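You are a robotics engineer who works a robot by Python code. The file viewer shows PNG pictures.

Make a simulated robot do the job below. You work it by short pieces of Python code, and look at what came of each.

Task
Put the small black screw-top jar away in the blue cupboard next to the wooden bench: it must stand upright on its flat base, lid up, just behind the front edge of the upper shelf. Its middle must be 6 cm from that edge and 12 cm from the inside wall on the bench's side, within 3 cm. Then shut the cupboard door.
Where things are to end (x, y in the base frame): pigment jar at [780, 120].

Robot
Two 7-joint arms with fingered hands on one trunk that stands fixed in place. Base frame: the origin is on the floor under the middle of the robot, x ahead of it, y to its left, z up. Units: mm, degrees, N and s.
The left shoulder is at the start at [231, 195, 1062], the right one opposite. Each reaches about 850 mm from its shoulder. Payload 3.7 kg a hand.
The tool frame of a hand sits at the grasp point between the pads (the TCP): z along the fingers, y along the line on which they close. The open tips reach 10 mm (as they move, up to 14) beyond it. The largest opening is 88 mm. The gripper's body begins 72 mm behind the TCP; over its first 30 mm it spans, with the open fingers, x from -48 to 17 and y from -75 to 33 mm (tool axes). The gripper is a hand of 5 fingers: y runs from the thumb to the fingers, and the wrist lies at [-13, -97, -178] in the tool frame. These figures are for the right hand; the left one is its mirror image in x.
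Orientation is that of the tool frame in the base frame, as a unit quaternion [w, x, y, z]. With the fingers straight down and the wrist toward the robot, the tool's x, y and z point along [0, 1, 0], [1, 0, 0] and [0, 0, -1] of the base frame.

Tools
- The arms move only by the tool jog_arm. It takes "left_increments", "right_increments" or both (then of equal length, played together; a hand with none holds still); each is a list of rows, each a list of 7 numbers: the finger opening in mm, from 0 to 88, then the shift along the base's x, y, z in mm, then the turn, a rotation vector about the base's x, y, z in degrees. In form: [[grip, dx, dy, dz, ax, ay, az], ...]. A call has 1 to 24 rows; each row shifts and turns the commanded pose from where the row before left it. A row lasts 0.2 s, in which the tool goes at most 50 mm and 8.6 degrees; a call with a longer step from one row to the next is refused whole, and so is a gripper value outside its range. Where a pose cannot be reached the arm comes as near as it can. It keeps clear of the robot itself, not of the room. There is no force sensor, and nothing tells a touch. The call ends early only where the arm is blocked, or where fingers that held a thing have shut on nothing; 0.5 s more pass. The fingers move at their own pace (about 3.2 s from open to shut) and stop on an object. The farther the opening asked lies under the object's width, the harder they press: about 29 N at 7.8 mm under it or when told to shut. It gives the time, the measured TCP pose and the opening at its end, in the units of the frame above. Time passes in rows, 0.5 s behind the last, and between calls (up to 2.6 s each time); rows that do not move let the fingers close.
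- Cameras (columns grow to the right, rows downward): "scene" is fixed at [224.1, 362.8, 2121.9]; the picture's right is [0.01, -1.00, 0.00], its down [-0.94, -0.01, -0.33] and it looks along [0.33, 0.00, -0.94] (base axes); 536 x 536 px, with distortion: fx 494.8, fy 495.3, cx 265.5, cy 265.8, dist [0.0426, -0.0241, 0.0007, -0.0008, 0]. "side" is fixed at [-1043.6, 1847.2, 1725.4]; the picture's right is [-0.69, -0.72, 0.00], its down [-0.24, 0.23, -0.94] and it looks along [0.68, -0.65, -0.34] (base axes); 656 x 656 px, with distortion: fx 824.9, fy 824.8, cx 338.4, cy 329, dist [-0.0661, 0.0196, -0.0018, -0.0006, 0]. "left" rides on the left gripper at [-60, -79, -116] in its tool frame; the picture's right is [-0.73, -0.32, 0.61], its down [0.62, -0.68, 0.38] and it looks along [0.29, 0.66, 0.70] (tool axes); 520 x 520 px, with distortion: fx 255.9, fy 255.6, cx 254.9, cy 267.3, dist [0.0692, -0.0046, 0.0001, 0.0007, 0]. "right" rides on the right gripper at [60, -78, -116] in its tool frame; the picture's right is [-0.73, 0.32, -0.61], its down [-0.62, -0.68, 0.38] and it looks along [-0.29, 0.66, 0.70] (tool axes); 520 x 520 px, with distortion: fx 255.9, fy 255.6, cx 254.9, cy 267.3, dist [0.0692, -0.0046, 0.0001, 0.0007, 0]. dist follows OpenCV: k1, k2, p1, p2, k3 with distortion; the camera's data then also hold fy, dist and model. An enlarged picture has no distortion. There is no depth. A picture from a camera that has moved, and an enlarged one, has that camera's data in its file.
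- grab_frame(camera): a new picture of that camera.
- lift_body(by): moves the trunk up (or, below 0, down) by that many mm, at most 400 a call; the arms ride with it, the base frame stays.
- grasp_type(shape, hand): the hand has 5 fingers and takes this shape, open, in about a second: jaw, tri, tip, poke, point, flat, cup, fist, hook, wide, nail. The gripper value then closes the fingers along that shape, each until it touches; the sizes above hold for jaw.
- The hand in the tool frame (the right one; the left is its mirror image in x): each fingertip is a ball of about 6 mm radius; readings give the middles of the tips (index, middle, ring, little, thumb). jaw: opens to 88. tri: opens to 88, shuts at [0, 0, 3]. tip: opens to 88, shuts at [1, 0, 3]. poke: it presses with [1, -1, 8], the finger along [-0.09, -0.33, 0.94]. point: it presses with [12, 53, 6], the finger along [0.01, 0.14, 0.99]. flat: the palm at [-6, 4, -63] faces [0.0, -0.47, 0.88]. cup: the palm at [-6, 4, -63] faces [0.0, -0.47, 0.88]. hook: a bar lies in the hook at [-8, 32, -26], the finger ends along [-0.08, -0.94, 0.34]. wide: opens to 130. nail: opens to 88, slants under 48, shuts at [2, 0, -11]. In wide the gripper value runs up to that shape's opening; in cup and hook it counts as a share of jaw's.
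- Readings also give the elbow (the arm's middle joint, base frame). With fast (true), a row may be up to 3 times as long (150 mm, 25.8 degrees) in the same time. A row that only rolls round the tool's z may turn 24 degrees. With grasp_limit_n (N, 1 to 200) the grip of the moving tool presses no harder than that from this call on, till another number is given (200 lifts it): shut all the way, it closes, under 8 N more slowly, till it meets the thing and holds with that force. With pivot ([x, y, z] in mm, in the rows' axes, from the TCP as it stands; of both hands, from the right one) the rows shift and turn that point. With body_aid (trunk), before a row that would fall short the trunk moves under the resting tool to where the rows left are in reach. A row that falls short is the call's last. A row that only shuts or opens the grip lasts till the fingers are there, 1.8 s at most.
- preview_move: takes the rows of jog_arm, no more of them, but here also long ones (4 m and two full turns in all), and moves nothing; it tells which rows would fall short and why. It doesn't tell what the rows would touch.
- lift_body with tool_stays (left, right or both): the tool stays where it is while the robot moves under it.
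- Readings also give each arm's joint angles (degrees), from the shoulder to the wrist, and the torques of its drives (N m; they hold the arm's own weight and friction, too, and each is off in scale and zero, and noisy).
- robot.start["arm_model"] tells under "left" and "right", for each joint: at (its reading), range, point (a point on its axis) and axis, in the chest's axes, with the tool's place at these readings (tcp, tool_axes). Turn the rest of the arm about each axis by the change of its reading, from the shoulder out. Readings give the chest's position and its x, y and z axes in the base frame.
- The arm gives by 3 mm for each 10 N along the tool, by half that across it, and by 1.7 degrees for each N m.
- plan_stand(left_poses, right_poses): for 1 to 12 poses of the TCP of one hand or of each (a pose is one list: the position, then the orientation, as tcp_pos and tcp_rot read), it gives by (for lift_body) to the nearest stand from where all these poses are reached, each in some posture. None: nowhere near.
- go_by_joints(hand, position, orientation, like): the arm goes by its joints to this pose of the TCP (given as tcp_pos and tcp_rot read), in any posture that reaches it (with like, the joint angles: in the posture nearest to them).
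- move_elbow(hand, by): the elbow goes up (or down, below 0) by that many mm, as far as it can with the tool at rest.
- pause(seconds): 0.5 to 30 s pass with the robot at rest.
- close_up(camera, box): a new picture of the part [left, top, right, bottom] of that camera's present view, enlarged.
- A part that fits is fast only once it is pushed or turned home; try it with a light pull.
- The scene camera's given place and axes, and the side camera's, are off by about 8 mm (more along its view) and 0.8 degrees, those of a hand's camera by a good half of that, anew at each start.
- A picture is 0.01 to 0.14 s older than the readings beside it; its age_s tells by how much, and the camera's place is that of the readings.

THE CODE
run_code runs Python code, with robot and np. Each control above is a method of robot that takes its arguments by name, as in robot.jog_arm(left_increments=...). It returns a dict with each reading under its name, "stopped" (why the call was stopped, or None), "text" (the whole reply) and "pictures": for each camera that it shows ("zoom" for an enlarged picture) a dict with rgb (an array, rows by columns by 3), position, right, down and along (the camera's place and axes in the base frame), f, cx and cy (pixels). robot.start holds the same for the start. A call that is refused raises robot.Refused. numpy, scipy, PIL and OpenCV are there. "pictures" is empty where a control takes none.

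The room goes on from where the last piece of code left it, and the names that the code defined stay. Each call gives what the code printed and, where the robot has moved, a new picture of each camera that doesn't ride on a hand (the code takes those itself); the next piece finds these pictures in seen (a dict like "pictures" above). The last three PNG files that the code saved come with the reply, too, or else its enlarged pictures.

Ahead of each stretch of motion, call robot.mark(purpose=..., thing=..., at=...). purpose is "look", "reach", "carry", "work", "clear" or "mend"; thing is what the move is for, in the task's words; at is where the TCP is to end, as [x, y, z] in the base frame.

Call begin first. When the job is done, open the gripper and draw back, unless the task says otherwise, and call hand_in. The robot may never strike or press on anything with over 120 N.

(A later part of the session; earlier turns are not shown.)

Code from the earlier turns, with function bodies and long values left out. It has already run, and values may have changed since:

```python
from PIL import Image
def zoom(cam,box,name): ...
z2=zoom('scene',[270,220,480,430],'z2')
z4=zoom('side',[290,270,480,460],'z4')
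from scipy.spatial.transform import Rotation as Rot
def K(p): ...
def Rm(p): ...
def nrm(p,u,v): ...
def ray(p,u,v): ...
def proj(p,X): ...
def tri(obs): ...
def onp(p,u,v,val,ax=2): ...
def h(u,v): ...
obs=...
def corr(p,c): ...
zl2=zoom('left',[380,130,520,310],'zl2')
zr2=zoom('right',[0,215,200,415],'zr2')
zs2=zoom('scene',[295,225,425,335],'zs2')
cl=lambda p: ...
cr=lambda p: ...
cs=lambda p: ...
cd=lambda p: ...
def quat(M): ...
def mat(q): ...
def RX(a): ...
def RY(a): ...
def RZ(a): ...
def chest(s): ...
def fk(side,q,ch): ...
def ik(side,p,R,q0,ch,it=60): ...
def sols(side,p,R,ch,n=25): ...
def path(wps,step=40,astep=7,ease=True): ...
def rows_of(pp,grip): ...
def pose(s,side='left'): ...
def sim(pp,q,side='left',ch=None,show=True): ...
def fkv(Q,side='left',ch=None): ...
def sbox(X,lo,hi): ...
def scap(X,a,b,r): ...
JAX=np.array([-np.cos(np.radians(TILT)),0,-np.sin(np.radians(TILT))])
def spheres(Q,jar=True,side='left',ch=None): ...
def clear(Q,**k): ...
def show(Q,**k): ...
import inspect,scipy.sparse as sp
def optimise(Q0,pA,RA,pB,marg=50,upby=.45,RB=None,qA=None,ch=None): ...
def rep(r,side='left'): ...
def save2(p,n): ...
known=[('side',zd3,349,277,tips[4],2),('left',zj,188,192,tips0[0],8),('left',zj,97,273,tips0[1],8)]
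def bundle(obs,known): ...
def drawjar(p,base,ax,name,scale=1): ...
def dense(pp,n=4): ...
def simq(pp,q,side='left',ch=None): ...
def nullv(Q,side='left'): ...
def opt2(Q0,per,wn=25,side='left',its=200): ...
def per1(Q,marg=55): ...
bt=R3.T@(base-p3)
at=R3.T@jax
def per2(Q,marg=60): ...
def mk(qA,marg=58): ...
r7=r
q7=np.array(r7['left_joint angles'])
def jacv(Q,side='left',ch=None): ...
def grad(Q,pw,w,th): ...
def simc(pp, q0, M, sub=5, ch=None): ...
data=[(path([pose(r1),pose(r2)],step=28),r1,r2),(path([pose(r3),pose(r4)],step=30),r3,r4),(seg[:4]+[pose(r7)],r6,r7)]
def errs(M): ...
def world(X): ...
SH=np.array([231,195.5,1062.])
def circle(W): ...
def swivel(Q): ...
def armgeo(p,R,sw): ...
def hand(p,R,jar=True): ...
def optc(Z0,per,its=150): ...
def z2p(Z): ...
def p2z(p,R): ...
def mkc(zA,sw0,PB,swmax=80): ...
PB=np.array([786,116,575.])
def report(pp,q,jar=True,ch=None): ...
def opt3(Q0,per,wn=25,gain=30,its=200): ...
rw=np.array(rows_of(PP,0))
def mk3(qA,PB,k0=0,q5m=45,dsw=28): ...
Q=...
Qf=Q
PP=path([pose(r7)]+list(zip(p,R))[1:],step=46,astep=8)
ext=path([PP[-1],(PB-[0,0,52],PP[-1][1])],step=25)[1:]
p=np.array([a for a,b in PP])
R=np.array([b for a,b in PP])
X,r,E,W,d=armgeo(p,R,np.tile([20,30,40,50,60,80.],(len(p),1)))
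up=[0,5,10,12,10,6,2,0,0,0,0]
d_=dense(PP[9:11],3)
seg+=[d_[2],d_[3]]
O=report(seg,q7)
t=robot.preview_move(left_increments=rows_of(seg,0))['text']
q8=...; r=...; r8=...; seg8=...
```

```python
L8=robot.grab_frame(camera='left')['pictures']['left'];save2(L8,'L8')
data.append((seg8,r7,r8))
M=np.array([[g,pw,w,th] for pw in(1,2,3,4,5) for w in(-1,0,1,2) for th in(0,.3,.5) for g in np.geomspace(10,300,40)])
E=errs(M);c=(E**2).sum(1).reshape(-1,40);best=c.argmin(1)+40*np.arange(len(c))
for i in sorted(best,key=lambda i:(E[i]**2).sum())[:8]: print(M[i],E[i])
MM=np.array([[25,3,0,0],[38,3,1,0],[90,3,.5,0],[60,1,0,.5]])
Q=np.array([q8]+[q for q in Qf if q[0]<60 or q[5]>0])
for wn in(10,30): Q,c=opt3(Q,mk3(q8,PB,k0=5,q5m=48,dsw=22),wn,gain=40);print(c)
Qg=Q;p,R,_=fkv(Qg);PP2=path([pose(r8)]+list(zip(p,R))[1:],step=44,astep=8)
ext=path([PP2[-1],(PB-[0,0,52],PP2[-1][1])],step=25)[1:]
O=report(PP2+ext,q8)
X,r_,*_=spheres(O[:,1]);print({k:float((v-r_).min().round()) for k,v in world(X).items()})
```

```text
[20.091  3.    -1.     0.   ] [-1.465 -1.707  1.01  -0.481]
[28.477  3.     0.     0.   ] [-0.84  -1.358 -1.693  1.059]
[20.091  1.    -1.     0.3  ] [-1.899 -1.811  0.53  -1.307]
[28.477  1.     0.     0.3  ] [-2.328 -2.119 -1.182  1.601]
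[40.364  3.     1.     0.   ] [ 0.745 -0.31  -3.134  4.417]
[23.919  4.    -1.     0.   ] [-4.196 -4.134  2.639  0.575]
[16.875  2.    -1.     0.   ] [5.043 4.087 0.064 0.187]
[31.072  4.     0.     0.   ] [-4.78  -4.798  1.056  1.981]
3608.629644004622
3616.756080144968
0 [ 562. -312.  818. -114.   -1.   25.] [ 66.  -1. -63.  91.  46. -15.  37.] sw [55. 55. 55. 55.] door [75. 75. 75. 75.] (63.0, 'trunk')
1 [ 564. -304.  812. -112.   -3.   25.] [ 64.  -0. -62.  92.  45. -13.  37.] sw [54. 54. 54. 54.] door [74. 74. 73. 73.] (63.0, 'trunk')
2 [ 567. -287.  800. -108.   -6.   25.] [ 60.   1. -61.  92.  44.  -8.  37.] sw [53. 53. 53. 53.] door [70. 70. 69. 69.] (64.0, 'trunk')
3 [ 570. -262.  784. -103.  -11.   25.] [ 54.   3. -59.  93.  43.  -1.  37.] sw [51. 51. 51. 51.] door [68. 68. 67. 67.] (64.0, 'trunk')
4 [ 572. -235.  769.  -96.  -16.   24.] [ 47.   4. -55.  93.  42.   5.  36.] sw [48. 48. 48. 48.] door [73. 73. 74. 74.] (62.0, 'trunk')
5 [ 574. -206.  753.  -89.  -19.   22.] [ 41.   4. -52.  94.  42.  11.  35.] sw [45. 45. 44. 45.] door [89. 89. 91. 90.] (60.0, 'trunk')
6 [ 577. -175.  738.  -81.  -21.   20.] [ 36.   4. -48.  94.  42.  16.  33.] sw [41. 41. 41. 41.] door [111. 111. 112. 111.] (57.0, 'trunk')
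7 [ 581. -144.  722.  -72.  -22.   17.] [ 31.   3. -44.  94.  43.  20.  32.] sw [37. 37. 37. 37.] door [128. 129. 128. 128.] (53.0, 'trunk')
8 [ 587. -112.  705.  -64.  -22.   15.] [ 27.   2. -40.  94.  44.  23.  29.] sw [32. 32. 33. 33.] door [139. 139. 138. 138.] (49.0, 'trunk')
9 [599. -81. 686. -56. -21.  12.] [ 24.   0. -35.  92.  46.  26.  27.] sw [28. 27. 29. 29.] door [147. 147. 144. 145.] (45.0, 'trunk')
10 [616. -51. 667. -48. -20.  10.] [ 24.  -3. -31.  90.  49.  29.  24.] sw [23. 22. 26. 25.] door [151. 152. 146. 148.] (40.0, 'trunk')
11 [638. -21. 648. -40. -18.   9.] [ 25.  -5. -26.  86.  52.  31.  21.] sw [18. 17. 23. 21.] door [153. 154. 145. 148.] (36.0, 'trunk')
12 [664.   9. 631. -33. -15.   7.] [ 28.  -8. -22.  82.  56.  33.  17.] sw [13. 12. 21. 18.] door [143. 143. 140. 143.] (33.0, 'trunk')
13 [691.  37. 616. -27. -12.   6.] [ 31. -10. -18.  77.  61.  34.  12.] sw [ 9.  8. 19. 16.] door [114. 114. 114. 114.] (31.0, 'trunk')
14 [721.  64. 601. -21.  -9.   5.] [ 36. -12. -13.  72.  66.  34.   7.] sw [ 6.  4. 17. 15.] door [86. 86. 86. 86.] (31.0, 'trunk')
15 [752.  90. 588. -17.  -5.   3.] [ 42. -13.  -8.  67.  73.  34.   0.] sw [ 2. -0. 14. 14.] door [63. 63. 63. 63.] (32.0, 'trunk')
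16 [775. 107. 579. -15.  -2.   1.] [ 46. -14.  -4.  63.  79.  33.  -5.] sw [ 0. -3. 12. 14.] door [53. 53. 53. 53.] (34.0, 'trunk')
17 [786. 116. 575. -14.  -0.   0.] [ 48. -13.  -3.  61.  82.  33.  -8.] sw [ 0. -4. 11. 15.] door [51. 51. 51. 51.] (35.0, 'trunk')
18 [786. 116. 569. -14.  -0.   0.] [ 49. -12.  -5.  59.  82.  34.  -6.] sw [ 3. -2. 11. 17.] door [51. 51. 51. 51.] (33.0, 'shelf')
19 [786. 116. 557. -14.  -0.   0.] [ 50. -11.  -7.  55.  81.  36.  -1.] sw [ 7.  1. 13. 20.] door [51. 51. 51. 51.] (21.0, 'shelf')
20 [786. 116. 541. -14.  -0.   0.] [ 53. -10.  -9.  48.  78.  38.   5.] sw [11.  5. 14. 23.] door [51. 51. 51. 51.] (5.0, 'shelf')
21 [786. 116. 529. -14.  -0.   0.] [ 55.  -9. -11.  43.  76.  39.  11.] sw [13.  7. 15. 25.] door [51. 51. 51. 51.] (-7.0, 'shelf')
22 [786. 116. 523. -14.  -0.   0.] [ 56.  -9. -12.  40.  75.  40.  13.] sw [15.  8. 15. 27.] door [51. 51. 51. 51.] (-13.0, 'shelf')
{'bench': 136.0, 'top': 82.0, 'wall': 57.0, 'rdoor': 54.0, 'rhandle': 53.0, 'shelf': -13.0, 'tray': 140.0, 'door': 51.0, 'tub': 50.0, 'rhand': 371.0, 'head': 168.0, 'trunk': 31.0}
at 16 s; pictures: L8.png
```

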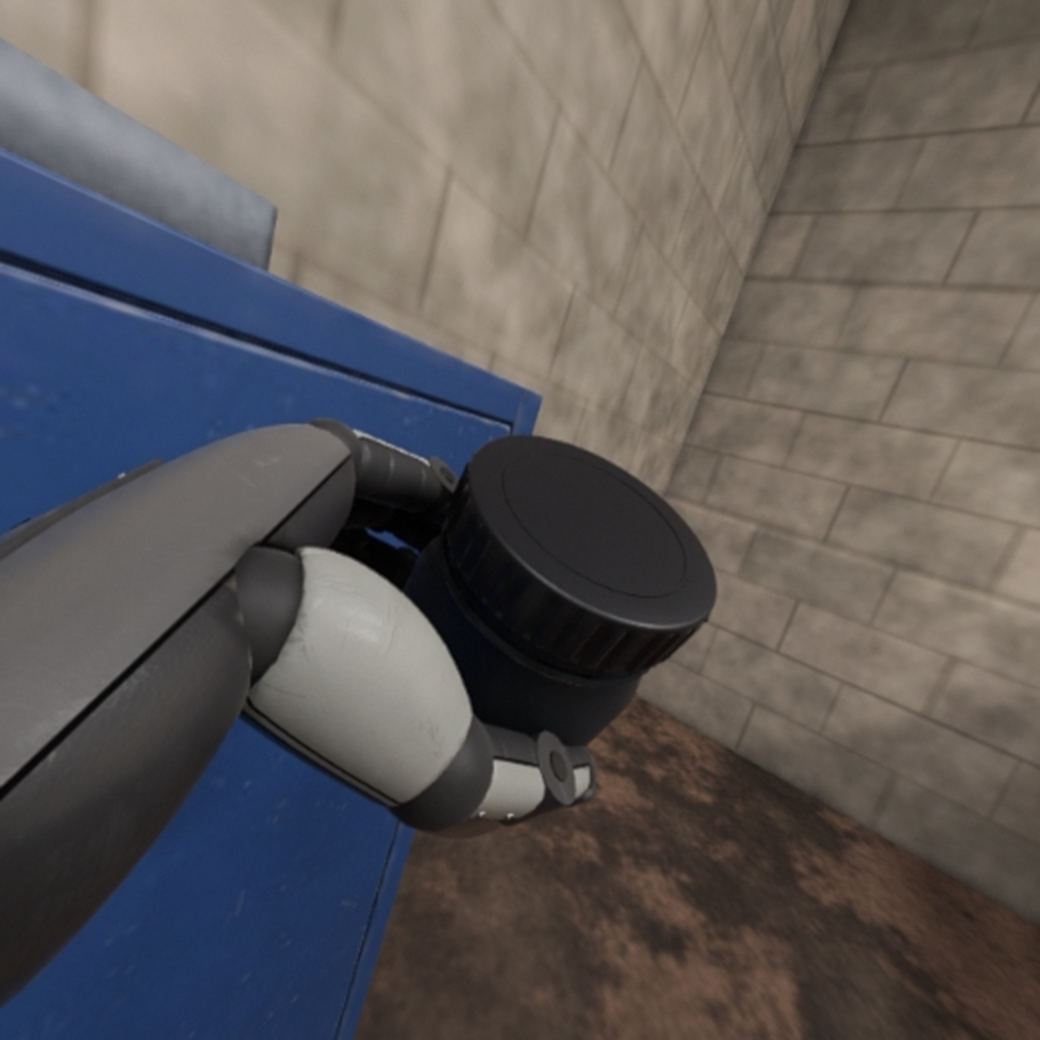

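```python
d_=dense(PP2[12:14],3);seg=PP2[:13]+[d_[2],d_[3]]
t=robot.preview_move(left_increments=rows_of(seg+PP2[14:]+ext,0))['text'];print(t)
if t.startswith('every'):
    robot.mark(purpose='carry',thing='small black screw-top jar',at=[786,116,527])
    r=robot.jog_arm(left_increments=rows_of(seg,0));rep(r);r9=r;seg9=seg
    q9=np.array(r9['left_joint angles']);print(swivel(q9),simc(seg,q8,MM)[-1].round(1))
    L9=robot.grab_frame(camera='left')['pictures']['left'];save2(L9,'L9')
    zs9=zoom('scene',[295,225,425,335],'zs9')
    zr9=zoom('right',[0,270,200,470],'zr9')
```

```text
every row is in reach
left fingertips at the last pose, as now bent (base frame): [[798.0, 146.0, 527.0], [793.0, 150.0, 513.0], [786.0, 152.0, 501.0], [771.0, 151.0, 493.0], [779.0, 83.0, 520.0]]
stopped None t 19.6
  tcp_pos [690.4, 39.1, 616.9]
  tcp_rot [0.639, 0.197, 0.737, -0.104]
  gripper_width 47.6
  joint angles [35.0, -1.0, -30.1, 77.5, 78.1, 43.9, 6.6]
  joint torques [6.54, -3.32, -0.03, 7.02, -0.58, 0.4, 0.03]
  elbow [239.4, 173.2, 731.4]
  fingertips [[-4.8, 32.9, 2.9], [9.0, 34.2, 2.8], [24.2, 32.9, 0.5], [35.5, 30.1, -9.8], [0.0, -34.7, 1.5]]
  chest [214.7, 0.9, 1074.9] [0.7879, 0.0, -0.6158]
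[24.278] [[ 32.   -8.2 -20.1  77.2  64.9  36.   10.6]
 [ 31.7  -9.1 -18.9  77.2  63.1  35.1  11.3]
 [ 34.5  -2.7 -28.   77.2  75.3  42.2   7.1]
 [ 34.1  -3.4 -26.9  77.2  74.   41.3   7.4]]
zs9 (536, 536, 3) {'position': array([ 224.1,  362.8, 2121.9]), 'right': array([ 0.008, -1.   ,  0.   ]), 'down': array([-0.943, -0.007, -0.332]), 'along': array([ 0.332,  0.003, -0.943]), 'f': 2048.0, 'cx': -122.0, 'cy': 209.3, 'age_s': 0.091}
zr9 (520, 520, 3) {'position': array([ 518.8,   37.1, 1384.9]), 'right': array([ 0.324, -0.727,  0.606]), 'down': array([-0.681, -0.624, -0.384]), 'along': array([ 0.657, -0.288, -0.696]), 'f': 692.0, 'cx': 657.7, 'cy': -7.1, 'age_s': 0.082}
at 20 s; pictures: scene, side, L9.png, zs9.png, zr9.png
```

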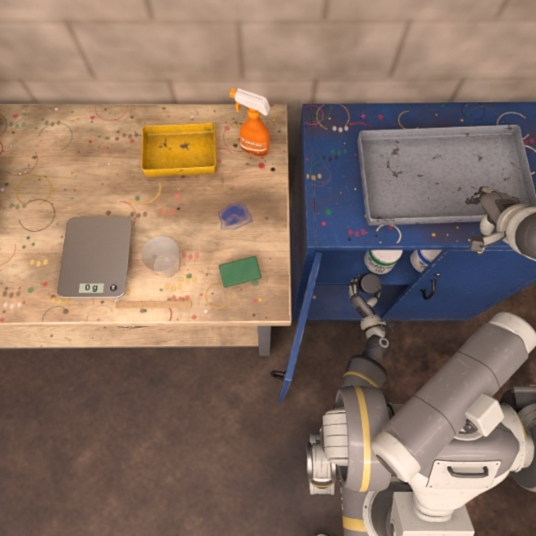

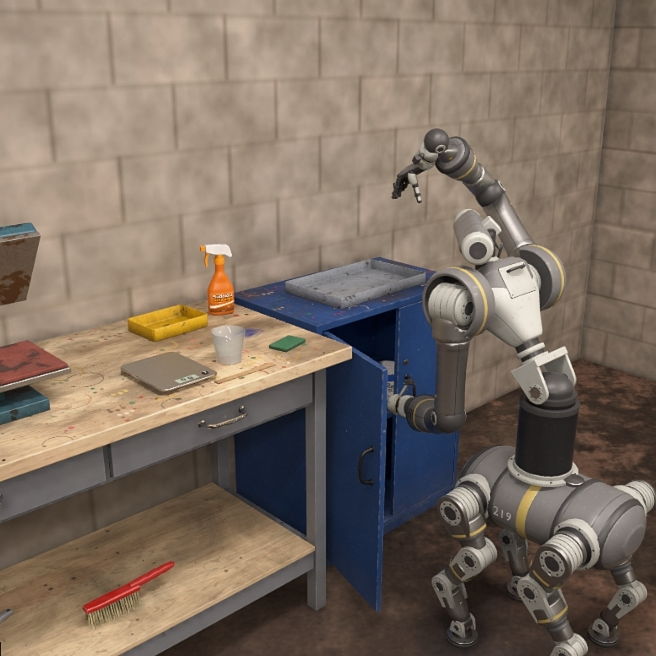

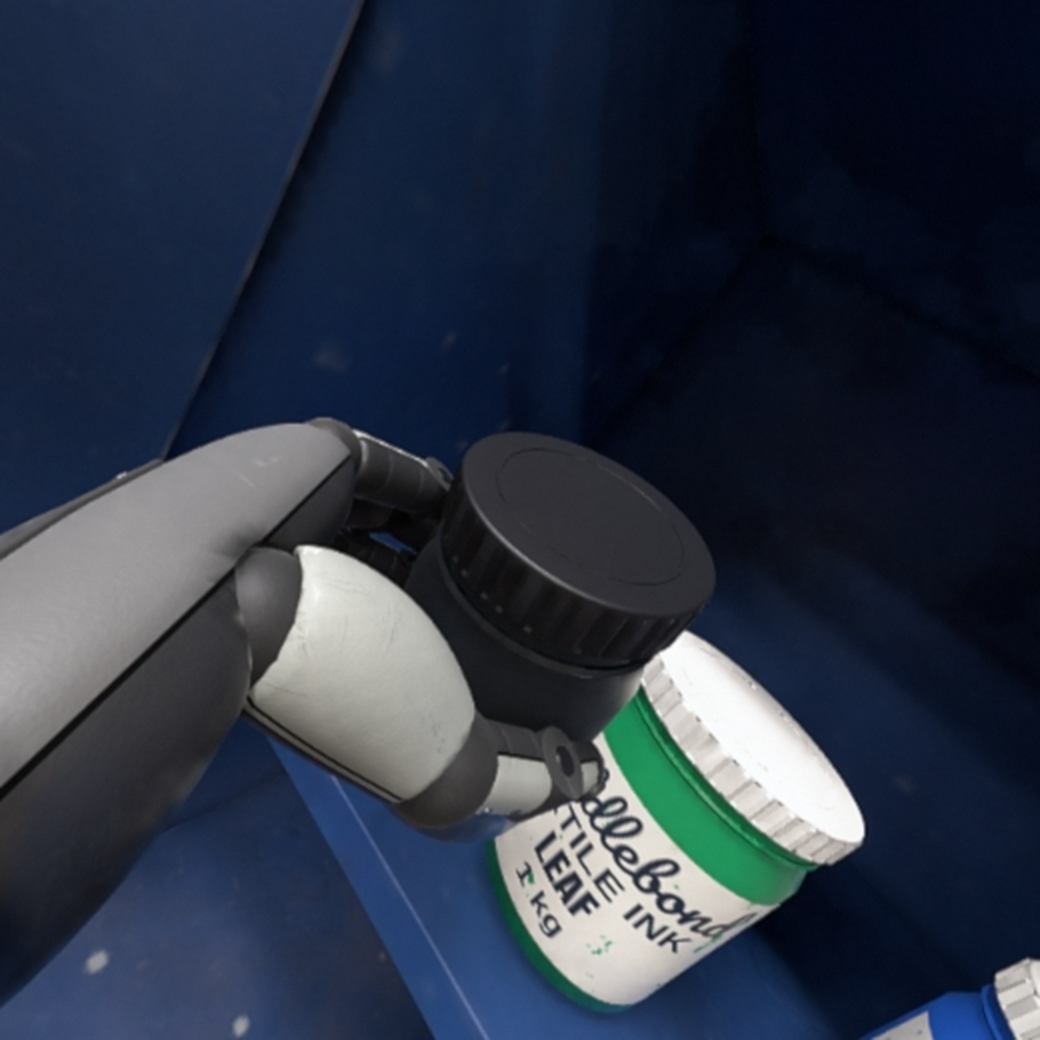

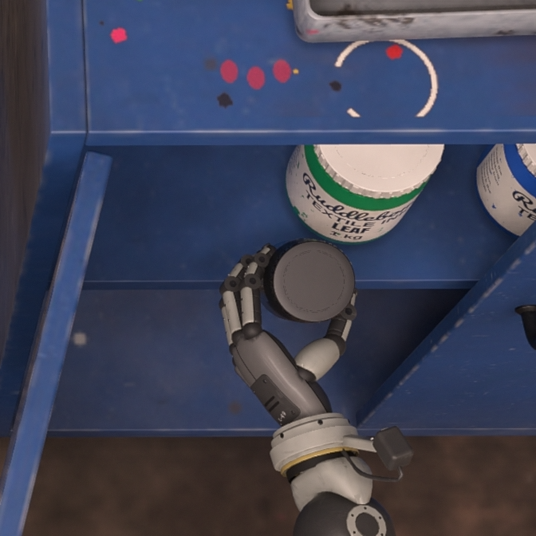

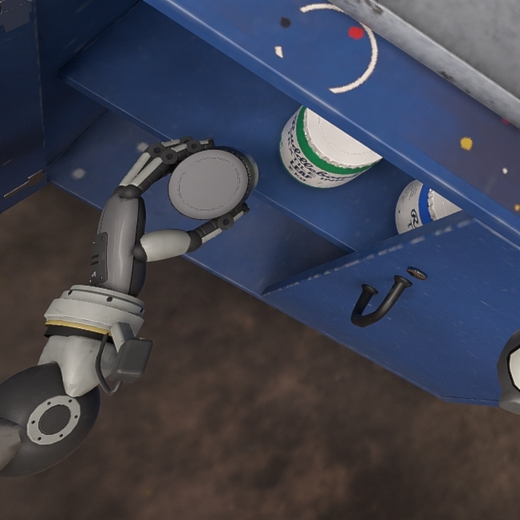

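```python
zl9=zoom('left',[130,330,320,520],'zl9')
zt=zoom('scene',[360,245,408,293],'zt')
print('LEAF',tri([(cl(zl2),448,209),(cs(zs2),349,227),(cl(L9),*h(566,877))]))
print('dot',tri([(cs(zs9),79,339),(cr(zr9),142,147),(cl(L9),*h(96,962)),(cl(zl2),340,370)]))
edge=[(cs(zs2),100,282),(cs(zs2),475,281),(cl(zl2),325,350),(cl(zl2),519,223),(cr(zr2),67,213),(cr(zr2),352,390),(cl(L9),*h(332,778)),(cl(L9),*h(487,1038))]
for z in(460,470,475,480,490): print(z,[round(onp(*e,z)[0],1) for e in edge],onp(cl(L9),*h(767,238),z),onp(cl(L9),*h(600,425),z))
p9,R9=pose(r9)
zl10=robot.close_up(camera='left',box=[170,200,400,430])['pictures']['zoom']
zl10['rgb']=(255*(zl10['rgb']/255.)**.55).astype(np.uint8)
drawjar(cl(zl10),p9+R9@bt,R9@at,'a',2)
print('lid centre in tool',R9.T@(tri([(cs(zs9),313,281),(cr(zr9),208,184),(cl(L9),*h(591,514))])[0]-p9),bt+99*at)
```

```text
zl9 (520, 520, 3) {'position': array([559.5,   4.7, 686.1]), 'right': array([ 0.489, -0.65 ,  0.582]), 'down': array([-0.01 , -0.671, -0.742]), 'along': array([ 0.872,  0.357, -0.334]), 'f': 711.1, 'cx': 340.6, 'cy': -158.0, 'age_s': 0.076}
zt (536, 536, 3) {'position': array([ 224.1,  362.8, 2121.9]), 'right': array([ 0.008, -1.   ,  0.   ]), 'down': array([-0.943, -0.007, -0.332]), 'along': array([ 0.332,  0.003, -0.943]), 'f': 5543.3, 'cx': -1057.2, 'cy': 232.2, 'age_s': 0.091}
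LEAF (array([759.117, -17.885, 525.004]), [2.8, 1.9, 3.1])
dot (array([748.862, 133.455, 269.729]), [48.7, 10.1, 34.8, 48.3])
460 [np.float64(735.1), np.float64(733.7), np.float64(736.5), np.float64(732.9), np.float64(739.7), np.float64(734.6), np.float64(746.5), np.float64(747.6)] [-128.015 -252.619  460.   ] [3404.526 1160.211  460.   ]
470 [np.float64(732.0), np.float64(730.7), np.float64(732.4), np.float64(728.8), np.float64(737.3), np.float64(732.2), np.float64(738.5), np.float64(739.6)] [ -97.101 -240.919  470.   ] [3278.391 1109.099  470.   ]
475 [np.float64(730.4), np.float64(729.1), np.float64(730.3), np.float64(726.7), np.float64(736.1), np.float64(731.1), np.float64(734.5), np.float64(735.6)] [ -81.645 -235.07   475.   ] [3215.323 1083.543  475.   ]
480 [np.float64(728.9), np.float64(727.6), np.float64(728.2), np.float64(724.7), np.float64(734.9), np.float64(729.9), np.float64(730.5), np.float64(731.6)] [ -66.188 -229.22   480.   ] [3152.255 1057.987  480.   ]
490 [np.float64(725.8), np.float64(724.5), np.float64(724.1), np.float64(720.6), np.float64(732.5), np.float64(727.6), np.float64(722.6), np.float64(723.5)] [ -35.274 -217.52   490.   ] [3026.12  1006.875  490.   ]
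lid centre in tool [-39.999   2.227 -24.306] [-42.11   -0.195 -20.345]
at 20 s; pictures: zl9.png, zt.png, a.png
```

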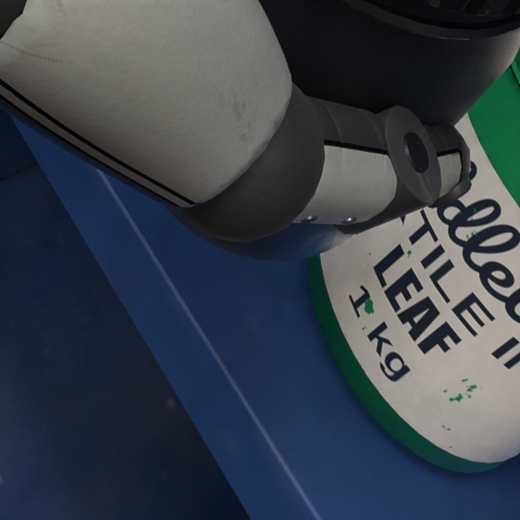

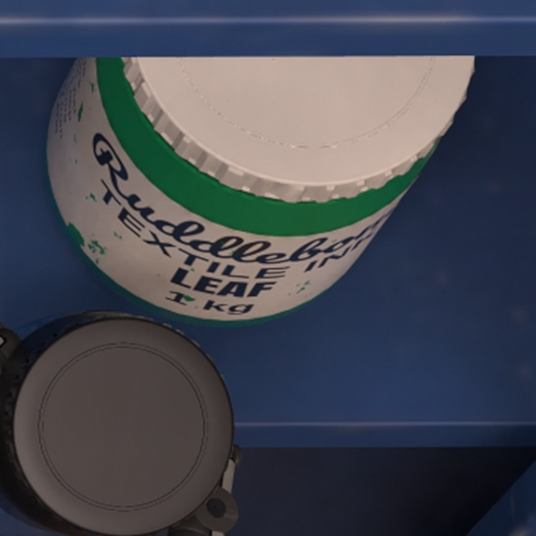

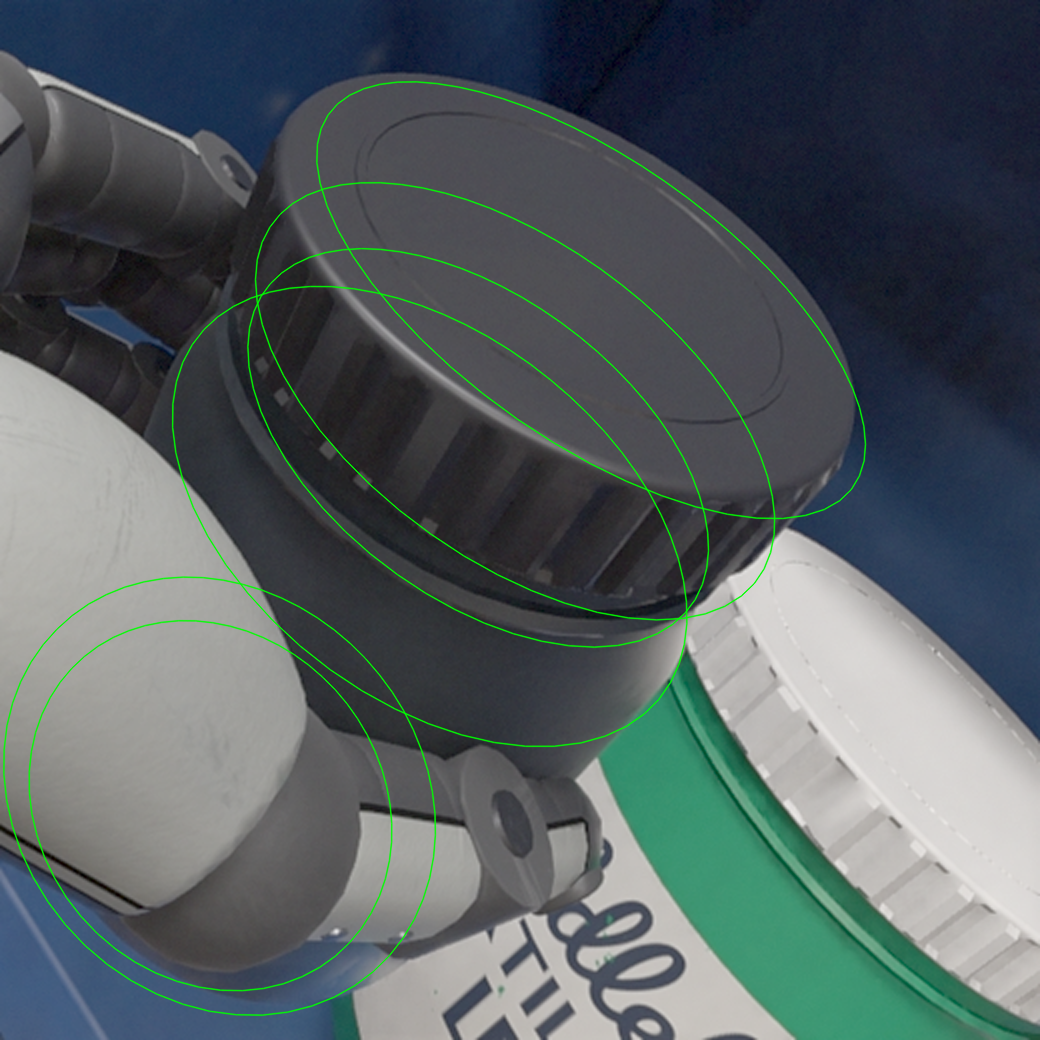

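```python
at2=np.array([-.925,.014,-.379]);at2/=np.linalg.norm(at2);bt2=np.array([48.5,.7,16.3])
Rp=PP2[-1][1];u=Rp@at2;Rp=Rot.from_rotvec(np.cross(u,[0,0,1])).as_matrix()@Rp
print(Rp@at2,Rp@bt2,p2z(np.zeros(3),Rp))
PLACE=np.array([784,116,483.])-Rp@bt2;HOV=PLACE+[0,0,24];print(PLACE)
seg=path([pose(r9),PP2[14],(PP2[15][0],PP2[15][1]),(HOV+[-7,-5,12],Rp),(HOV,Rp)],step=36,astep=7)
MM=np.array([[25,3,0,0],[90,3,.5,0],[150,3,-1,0],[90,1,0,.5]])
O=report(seg+[(PLACE,Rp)]*5,q9)
robot.mark(purpose='carry',thing='small black screw-top jar',at=PLACE.tolist())
r=robot.jog_arm(left_increments=rows_of(seg,0));rep(r);r10=r;seg10=seg
q10=np.array(r10['left_joint angles']);print(swivel(q10))
L10=robot.grab_frame(camera='left')['pictures']['left']
def gam(p,g=.6):
    q=dict(p);q['rgb']=(255*(p['rgb']/255.)**g).astype(np.uint8);return q
save2(gam(L10),'L10')
zs10=zoom('scene',[305,235,405,315],'zs10')
zr10=zoom('right',[10,260,160,410],'zr10')
```

```text
[-0.  0.  1.] [ -2.866   2.171 -51.044] [  0.      0.      0.    -13.966   0.28    0.802]
[786.866 113.829 534.044]
0 [690.  39. 617. -26. -13.   6.] [ 35.  -1. -30.  78.  78.  44.   7.] sw [24. 24. 24. 24.] door [112. 112. 112. 112.] (48.0, 'trunk')
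1 [699.  46. 612. -25. -12.   5.] [ 36.  -1. -29.  76.  80.  44.   5.] sw [24. 24. 32. 28.] door [105. 105.  97. 105.] (48.0, 'trunk')
2 [716.  60. 604. -22. -10.   5.] [ 39.  -2. -28.  73.  83.  45.   3.] sw [22. 22. 34. 29.] door [90. 90. 82. 90.] (48.0, 'trunk')
3 [740.  80. 593. -19.  -7.   4.] [ 42.  -3. -24.  69.  87.  44.   0.] sw [19. 19. 33. 29.] door [70. 70. 70. 70.] (48.0, 'trunk')
4 [766.  99. 581. -15.  -2.   2.] [ 46.  -5. -20.  65.  93.  43.  -6.] sw [15. 15. 31. 26.] door [57. 57. 57. 57.] (45.0, 'shelf')
5 [781. 110. 568. -14.   0.   1.] [ 50.  -6. -18.  59.  94.  43.  -7.] sw [15. 13. 30. 25.] door [54. 54. 54. 54.] (32.0, 'shelf')
6 [787. 114. 558. -14.   0.   1.] [ 52.  -6. -18.  54.  92.  42.  -2.] sw [17. 14. 31. 26.] door [53. 53. 53. 53.] (22.0, 'shelf')
7 [787. 114. 534. -14.   0.   1.] [ 55.  -6. -20.  45.  87.  43.   7.] sw [20. 16. 32. 29.] door [53. 53. 53. 53.] (-2.0, 'shelf')
8 [787. 114. 534. -14.   0.   1.] [ 55.  -7. -18.  45.  85.  43.   7.] sw [20. 15. 31. 28.] door [53. 53. 53. 53.] (-2.0, 'shelf')
9 [787. 114. 534. -14.   0.   1.] [ 55.  -7. -17.  45.  84.  42.   7.] sw [20. 14. 31. 28.] door [53. 53. 53. 53.] (-2.0, 'shelf')
10 [787. 114. 534. -14.   0.   1.] [ 55.  -7. -17.  45.  84.  42.   7.] sw [19. 13. 31. 28.] door [53. 53. 53. 53.] (-2.0, 'shelf')
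11 [787. 114. 534. -14.   0.   1.] [ 55.  -7. -16.  45.  83.  42.   7.] sw [19. 13. 31. 28.] door [53. 53. 53. 53.] (-2.0, 'shelf')
stopped None t 21.1
  tcp_pos [787.4, 112.4, 556.6]
  tcp_rot [0.556, 0.107, 0.822, -0.061]
  gripper_width 47.9
  joint angles [54.2, -1.6, -28.1, 53.5, 100.2, 47.7, -0.6]
  joint torques [11.88, -2.34, 1.12, 6.06, -0.62, 0.25, -0.01]
  elbow [346.1, 170.6, 753.0]
  fingertips [[-5.7, 31.6, 3.3], [9.0, 34.2, 2.8], [24.2, 32.9, 0.5], [35.5, 30.1, -9.8], [0.0, -34.7, 1.5]]
  chest [215.6, -0.0, 1075.1] [0.787, 0.0, -0.6169]
[25.126]
zs10 (536, 536, 3) {'position': array([ 224.1,  362.8, 2121.9]), 'right': array([ 0.008, -1.   ,  0.   ]), 'down': array([-0.943, -0.007, -0.332]), 'along': array([ 0.332,  0.003, -0.943]), 'f': 2659.5, 'cx': -212.2, 'cy': 218.4, 'age_s': 0.096}
zr10 (520, 520, 3) {'position': array([ 517. ,   36.9, 1385.8]), 'right': array([ 0.325, -0.725,  0.608]), 'down': array([-0.68 , -0.625, -0.382]), 'along': array([ 0.657, -0.289, -0.696]), 'f': 910.2, 'cx': 838.0, 'cy': 25.7, 'age_s': 0.088}
at 21 s; pictures: scene, side, L10.png, zs10.png, zr10.png
```

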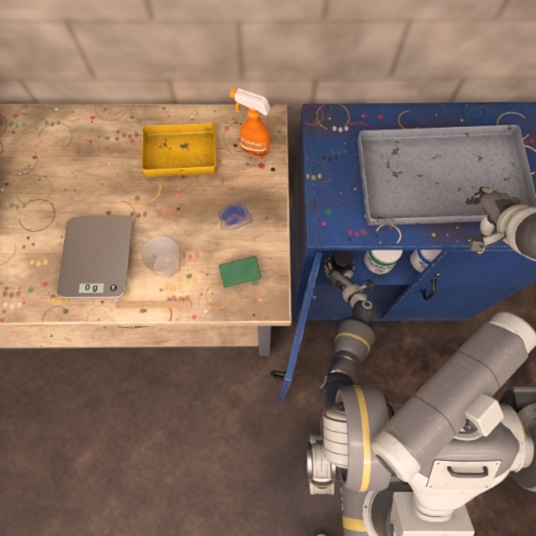

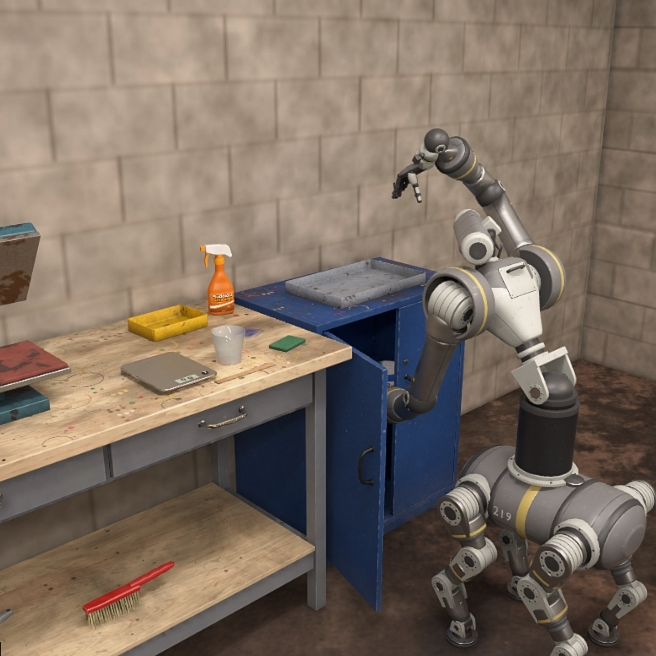

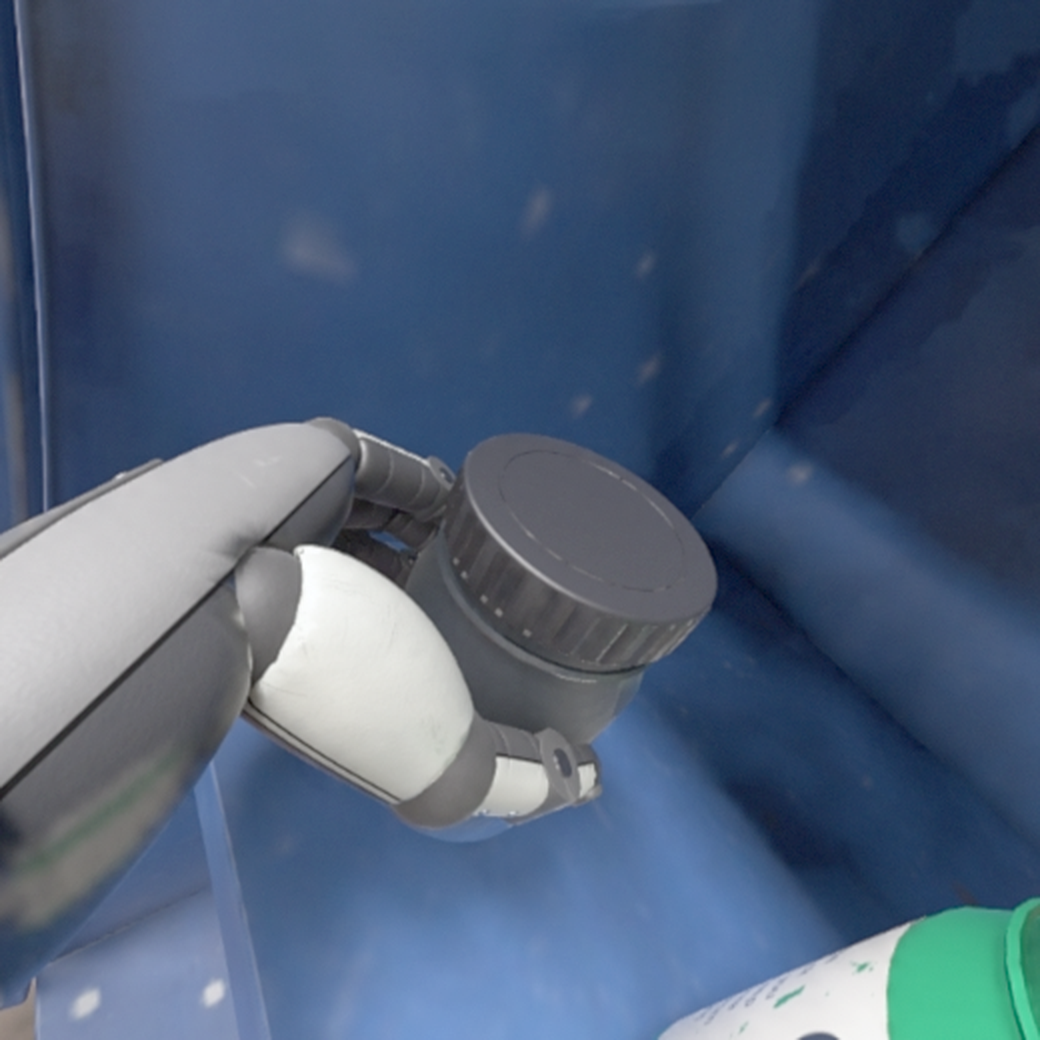

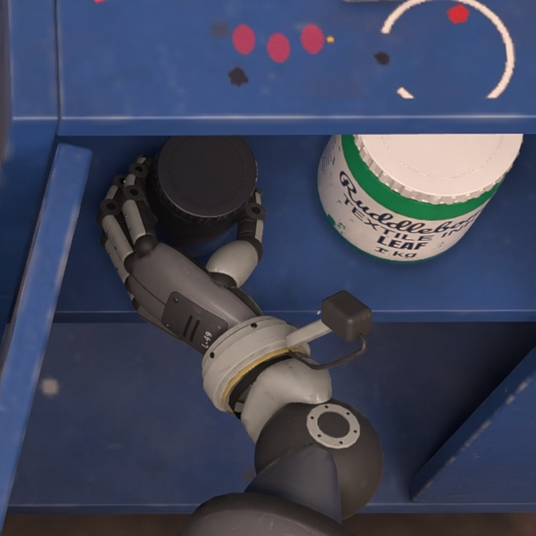

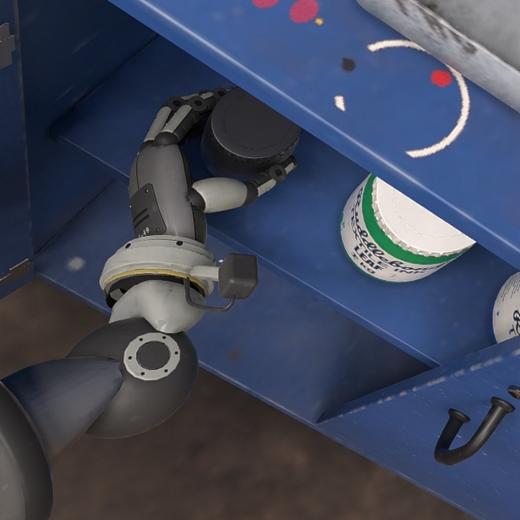

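```python
edge+=[(cl(L10),*h(214,765)),(cl(L10),*h(270,1038))]
for z in(470,475,480,485,490,495): print(z,np.array([onp(*e,z)[0] for e in edge]).round(1),onp(cl(L10),*h(718,548),z).round(),onp(cl(L10),*h(1030,845),z).round())
print('wall spots',tri([(cl(L9),*h(449,339)),(cl(L10),*h(538,208))]),tri([(cl(L9),*h(505,369)),(cl(L10),*h(646,264))]))
obs2=dict(obs)
obs2['g']=[('scene',zt,187,298),('left',zl9,369,306)]
obs2['g2']=[('scene',zt,306,285),('left',zl9,460,398)]
obs2['kg']=[('scene',zt,241,307),('left',zl9,395,363)]
obs2['fd']=[('scene',zs9,79,339),('right',zr2,82,315),('left',L9,*h(96,962)),('left',L10,*h(87,1003))]
obs2['fd2']=[('right',zr2,145,289),('left',L9,*h(240,1025)),('left',L10,*h(213,993))]
obs2['lock']=[('scene',z2,428,140),('right',zr2,414,412),('side',z4,400,317)]
obs2.pop('lid')
C2=bundle(obs2,known)
raw=[('scene',zs2,100,282),('scene',zs2,475,281),('left',zl2,325,350),('left',zl2,519,223),('right',zr2,67,213),('right',zr2,352,390),('left',L9,*h(332,778)),('left',L9,*h(487,1038)),('left',L10,*h(214,765)),('left',L10,*h(270,1038))]
for z in(470,475,480,485,490,495): print(z,np.array([onp(corr(p_,C2[c]),u,v,z)[0] for c,p_,u,v in raw]).round(1))
print(fk('left',q10,chest(r10))[0],HOV)
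```

```text
470 [732.  730.7 732.4 728.8 737.3 732.2 738.5 739.6 733.  732.6] [1178.  208.  470.] [1162.  -62.  470.]
475 [730.4 729.1 730.3 726.7 736.1 731.1 734.5 735.6 731.8 731.4] [1165.  204.  475.] [1149.  -59.  475.]
480 [728.9 727.6 728.2 724.7 734.9 729.9 730.5 731.6 730.7 730.3] [1151.  200.  480.] [1136.  -56.  480.]
485 [727.3 726.  726.2 722.6 733.7 728.7 726.6 727.6 729.5 729.1] [1138.  196.  485.] [1123.  -52.  485.]
490 [725.8 724.5 724.1 720.6 732.5 727.6 722.6 723.5 728.4 728. ] [1124.  192.  490.] [1110.  -49.  490.]
495 [724.3 723.  722.  718.5 731.3 726.4 718.6 719.5 727.2 726.9] [1111.  188.  495.] [1097.  -45.  495.]
wall spots (array([831.498, 233.851, 644.09 ]), [0.6, 0.6]) (array([895.837, 230.44 , 645.443]), [0.5, 0.5])
left [-0.711 -3.161  7.306 -0.044 -0.046  0.039]
right [-5.79   0.856 -2.993 -0.188  0.604  0.006]
scene [ 0.419 -4.875 11.296 -0.539  0.063  0.833]
side [ 0.337 -0.549 -5.102  0.11   0.082  0.094]
A [942.1 373.4 898.4]
B [929.1 341.9 899.1]
C [765.7 208.7 896.8]
D [798.9 194.6 897.8]
E [909.1 213.8 896.5]
F [1061.   165.3  898.5]
H [621.2 561.8 899.6]
I [699.5 230.9 894.5]
J [735.5 122.5 895.9]
K [499.9 302.6 895.6]
doorcorner [355.  280.4 867.7]
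pink [848.9 603.2 900.3]
white [869.3 600.9 900.4]
p1 [677.3 576.9 900.9]
p2 [672.5 559.6 901.2]
y3 [665.6 545.2 900.4]
g [754.1 -12.8 515.8]
g2 [756.2 -46.  520.8]
kg [751.8 -28.2 513.3]
fd [716.9 171.1 176. ]
fd2 [ 855.1  170.2 -169.4]
lock [ 698.  -162.5  661.2]
rms 11.411084938645043 112.03325285888668 [-1.874 -0.248  0.236  0.082 -0.297  0.228]
470 [727.8 726.4 729.2 724.9 739.4 734.1 737.4 738.  731.9 731.3]
475 [726.3 724.9 727.1 722.8 738.1 732.9 733.5 734.  730.8 730.1]
480 [724.8 723.4 725.1 720.8 736.9 731.7 729.5 730.  729.6 729. ]
485 [723.3 721.9 723.  718.8 735.7 730.5 725.5 726.  728.4 727.8]
490 [721.8 720.3 721.  716.7 734.4 729.3 721.5 722.  727.3 726.7]
495 [720.3 718.8 718.9 714.7 733.2 728.  717.5 718.  726.1 725.6]
[787.828 111.769 557.995] [786.866 113.829 558.044]
at 21 s; pictures: none, as the robot has not moved
```

```python
robot.mark(purpose='carry',thing='small black screw-top jar',at=[787,115,530.5])
r=robot.jog_arm(left_increments=[[0,0,.4,-5,0,0,0],[0,0,.6,-9,0,0,0],[0,0,.3,-7,0,0,0],[0,0,0,-4,0,0,0],[0,0,0,-2.5,0,0,0]]);rep(r);r11=r
print(fk('left',r11['left_joint angles'],chest(r11))[0])
L11=robot.grab_frame(camera='left')['pictures']['left'];save2(gam(L11),'L11')
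zs11=zoom('scene',[315,240,375,300],'zs11');Image.fromarray(gam(zs11)['rgb']).save('zs11.png')
zr11=zoom('right',[45,270,115,340],'zr11');Image.fromarray(gam(zr11)['rgb']).save('zr11.png')
```

```text
stopped None t 22.4
  tcp_pos [787.6, 113.7, 531.6]
  tcp_rot [0.556, 0.108, 0.822, -0.061]
  gripper_width 48.3
  joint angles [58.8, -1.5, -34.3, 41.7, 99.0, 49.3, 10.2]
  joint torques [10.09, -1.83, 1.02, 4.46, -0.01, 0.11, -0.04]
  elbow [374.2, 168.2, 761.1]
  fingertips [[-6.4, 32.3, 2.3], [9.0, 34.2, 2.8], [24.2, 32.9, 0.5], [35.5, 30.1, -9.8], [-2.1, -34.2, 2.9]]
  chest [215.1, 0.5, 1075.7] [0.7879, 0.0, -0.6158]
[788.23  114.519 531.177]
zs11 (536, 536, 3) {'position': array([ 224.1,  362.8, 2121.9]), 'right': array([ 0.008, -1.   ,  0.   ]), 'down': array([-0.943, -0.007, -0.332]), 'along': array([ 0.332,  0.003, -0.943]), 'f': 4430.1, 'cx': -442.9, 'cy': 230.3, 'age_s': 0.068}
zr11 (520, 520, 3) {'position': array([ 517.1,   36.9, 1385.4]), 'right': array([ 0.325, -0.725,  0.607]), 'down': array([-0.681, -0.625, -0.382]), 'along': array([ 0.656, -0.289, -0.697]), 'f': 1942.8, 'cx': 1545.1, 'cy': -19.7, 'age_s': 0.093}
at 22 s; pictures: scene, side, L11.png, zs11.png, zr11.png
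```

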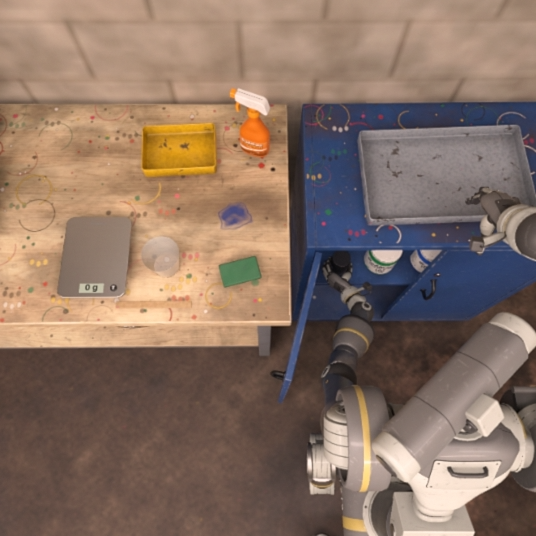

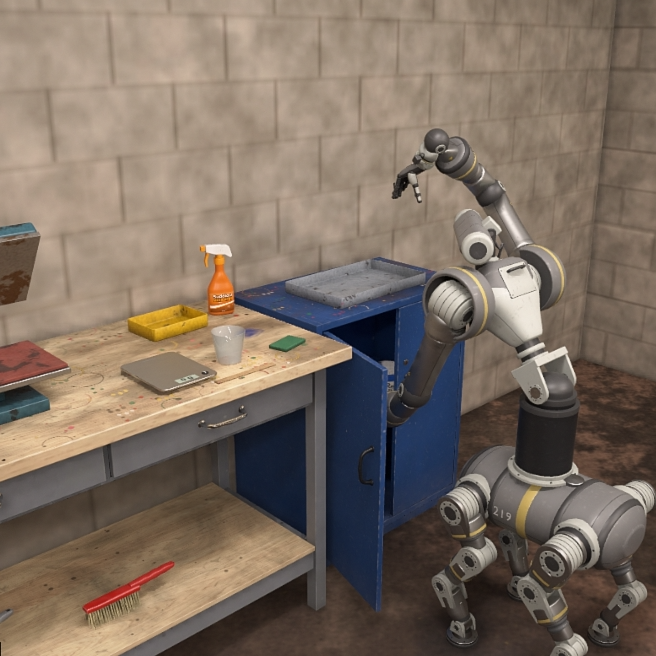

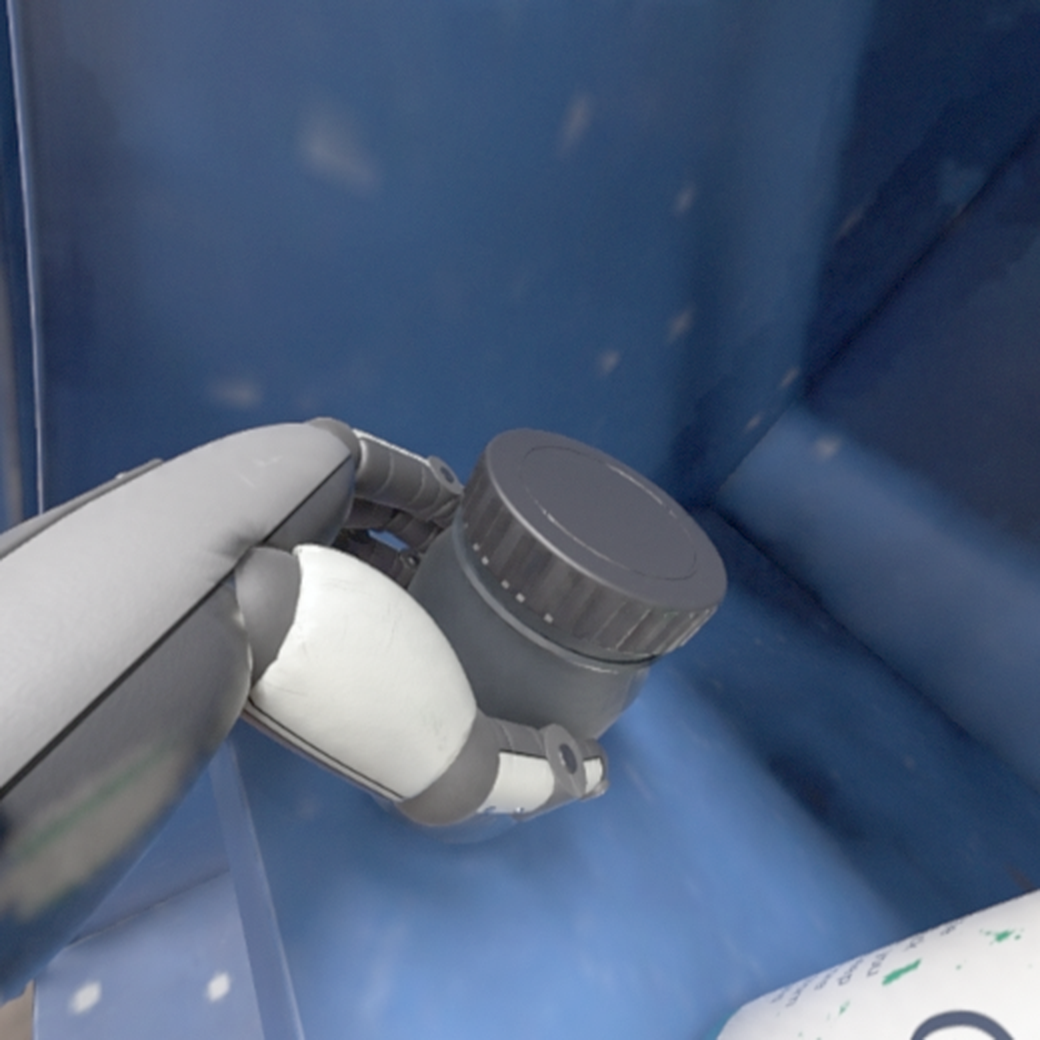

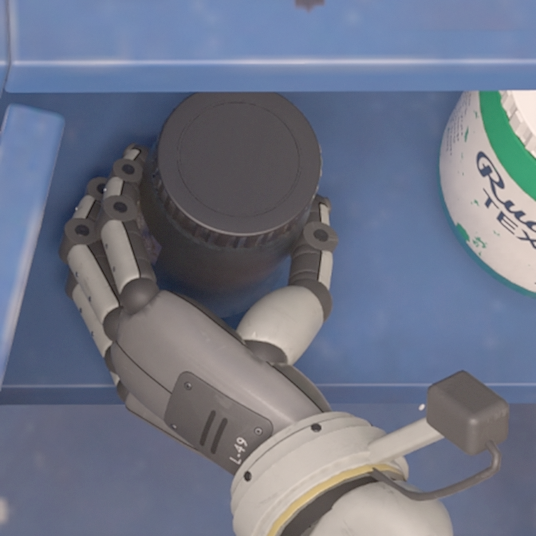

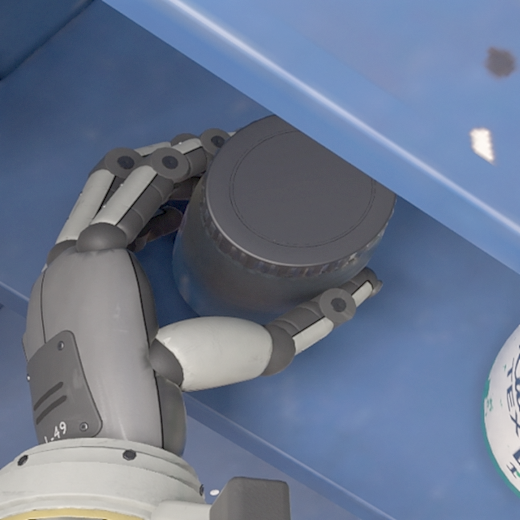

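```python
robot.mark(purpose='clear',thing='small black screw-top jar',at=[690,135,545])
r=robot.jog_arm(left_increments=[[88,0,0,0,0,0,0]]);rep(r);r12=r
L12=robot.grab_frame(camera='left')['pictures']['left'];save2(gam(L12),'L12')
zs12=zoom('scene',[260,225,440,405],'zs12')
zd12=zoom('side',[310,330,630,650],'zd12')
```

```text
stopped None t 24.1
  tcp_pos [786.5, 113.7, 528.7]
  tcp_rot [0.555, 0.108, 0.822, -0.061]
  gripper_width 88.0
  joint angles [58.8, -1.6, -34.4, 41.5, 98.9, 49.3, 10.5]
  joint torques [12.2, -2.53, 1.01, 5.7, -0.54, 0.51, -0.02]
  elbow [374.2, 168.2, 761.1]
  fingertips [[-6.6, 50.0, 1.7], [8.5, 50.4, 3.4], [22.9, 50.0, -0.2], [34.7, 46.3, -15.3], [-0.6, -49.9, 1.3]]
  chest [215.5, 0.5, 1075.5] [0.7874, 0.0, -0.6165]
zs12 (536, 536, 3) {'position': array([ 224.1,  362.8, 2121.9]), 'right': array([ 0.008, -1.   ,  0.   ]), 'down': array([-0.943, -0.007, -0.332]), 'along': array([ 0.332,  0.003, -0.943]), 'f': 1479.3, 'cx': 16.3, 'cy': 121.7, 'age_s': 0.091}
zd12 (656, 656, 3) {'position': array([-1043.6,  1847.2,  1725.4]), 'right': array([-0.694, -0.72 ,  0.   ]), 'down': array([-0.243,  0.234, -0.942]), 'along': array([ 0.678, -0.653, -0.337]), 'f': 1656.2, 'cx': 58.0, 'cy': -2.1, 'age_s': 0.1}
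at 24 s; pictures: scene, side, L12.png, zs12.png, zd12.png
```

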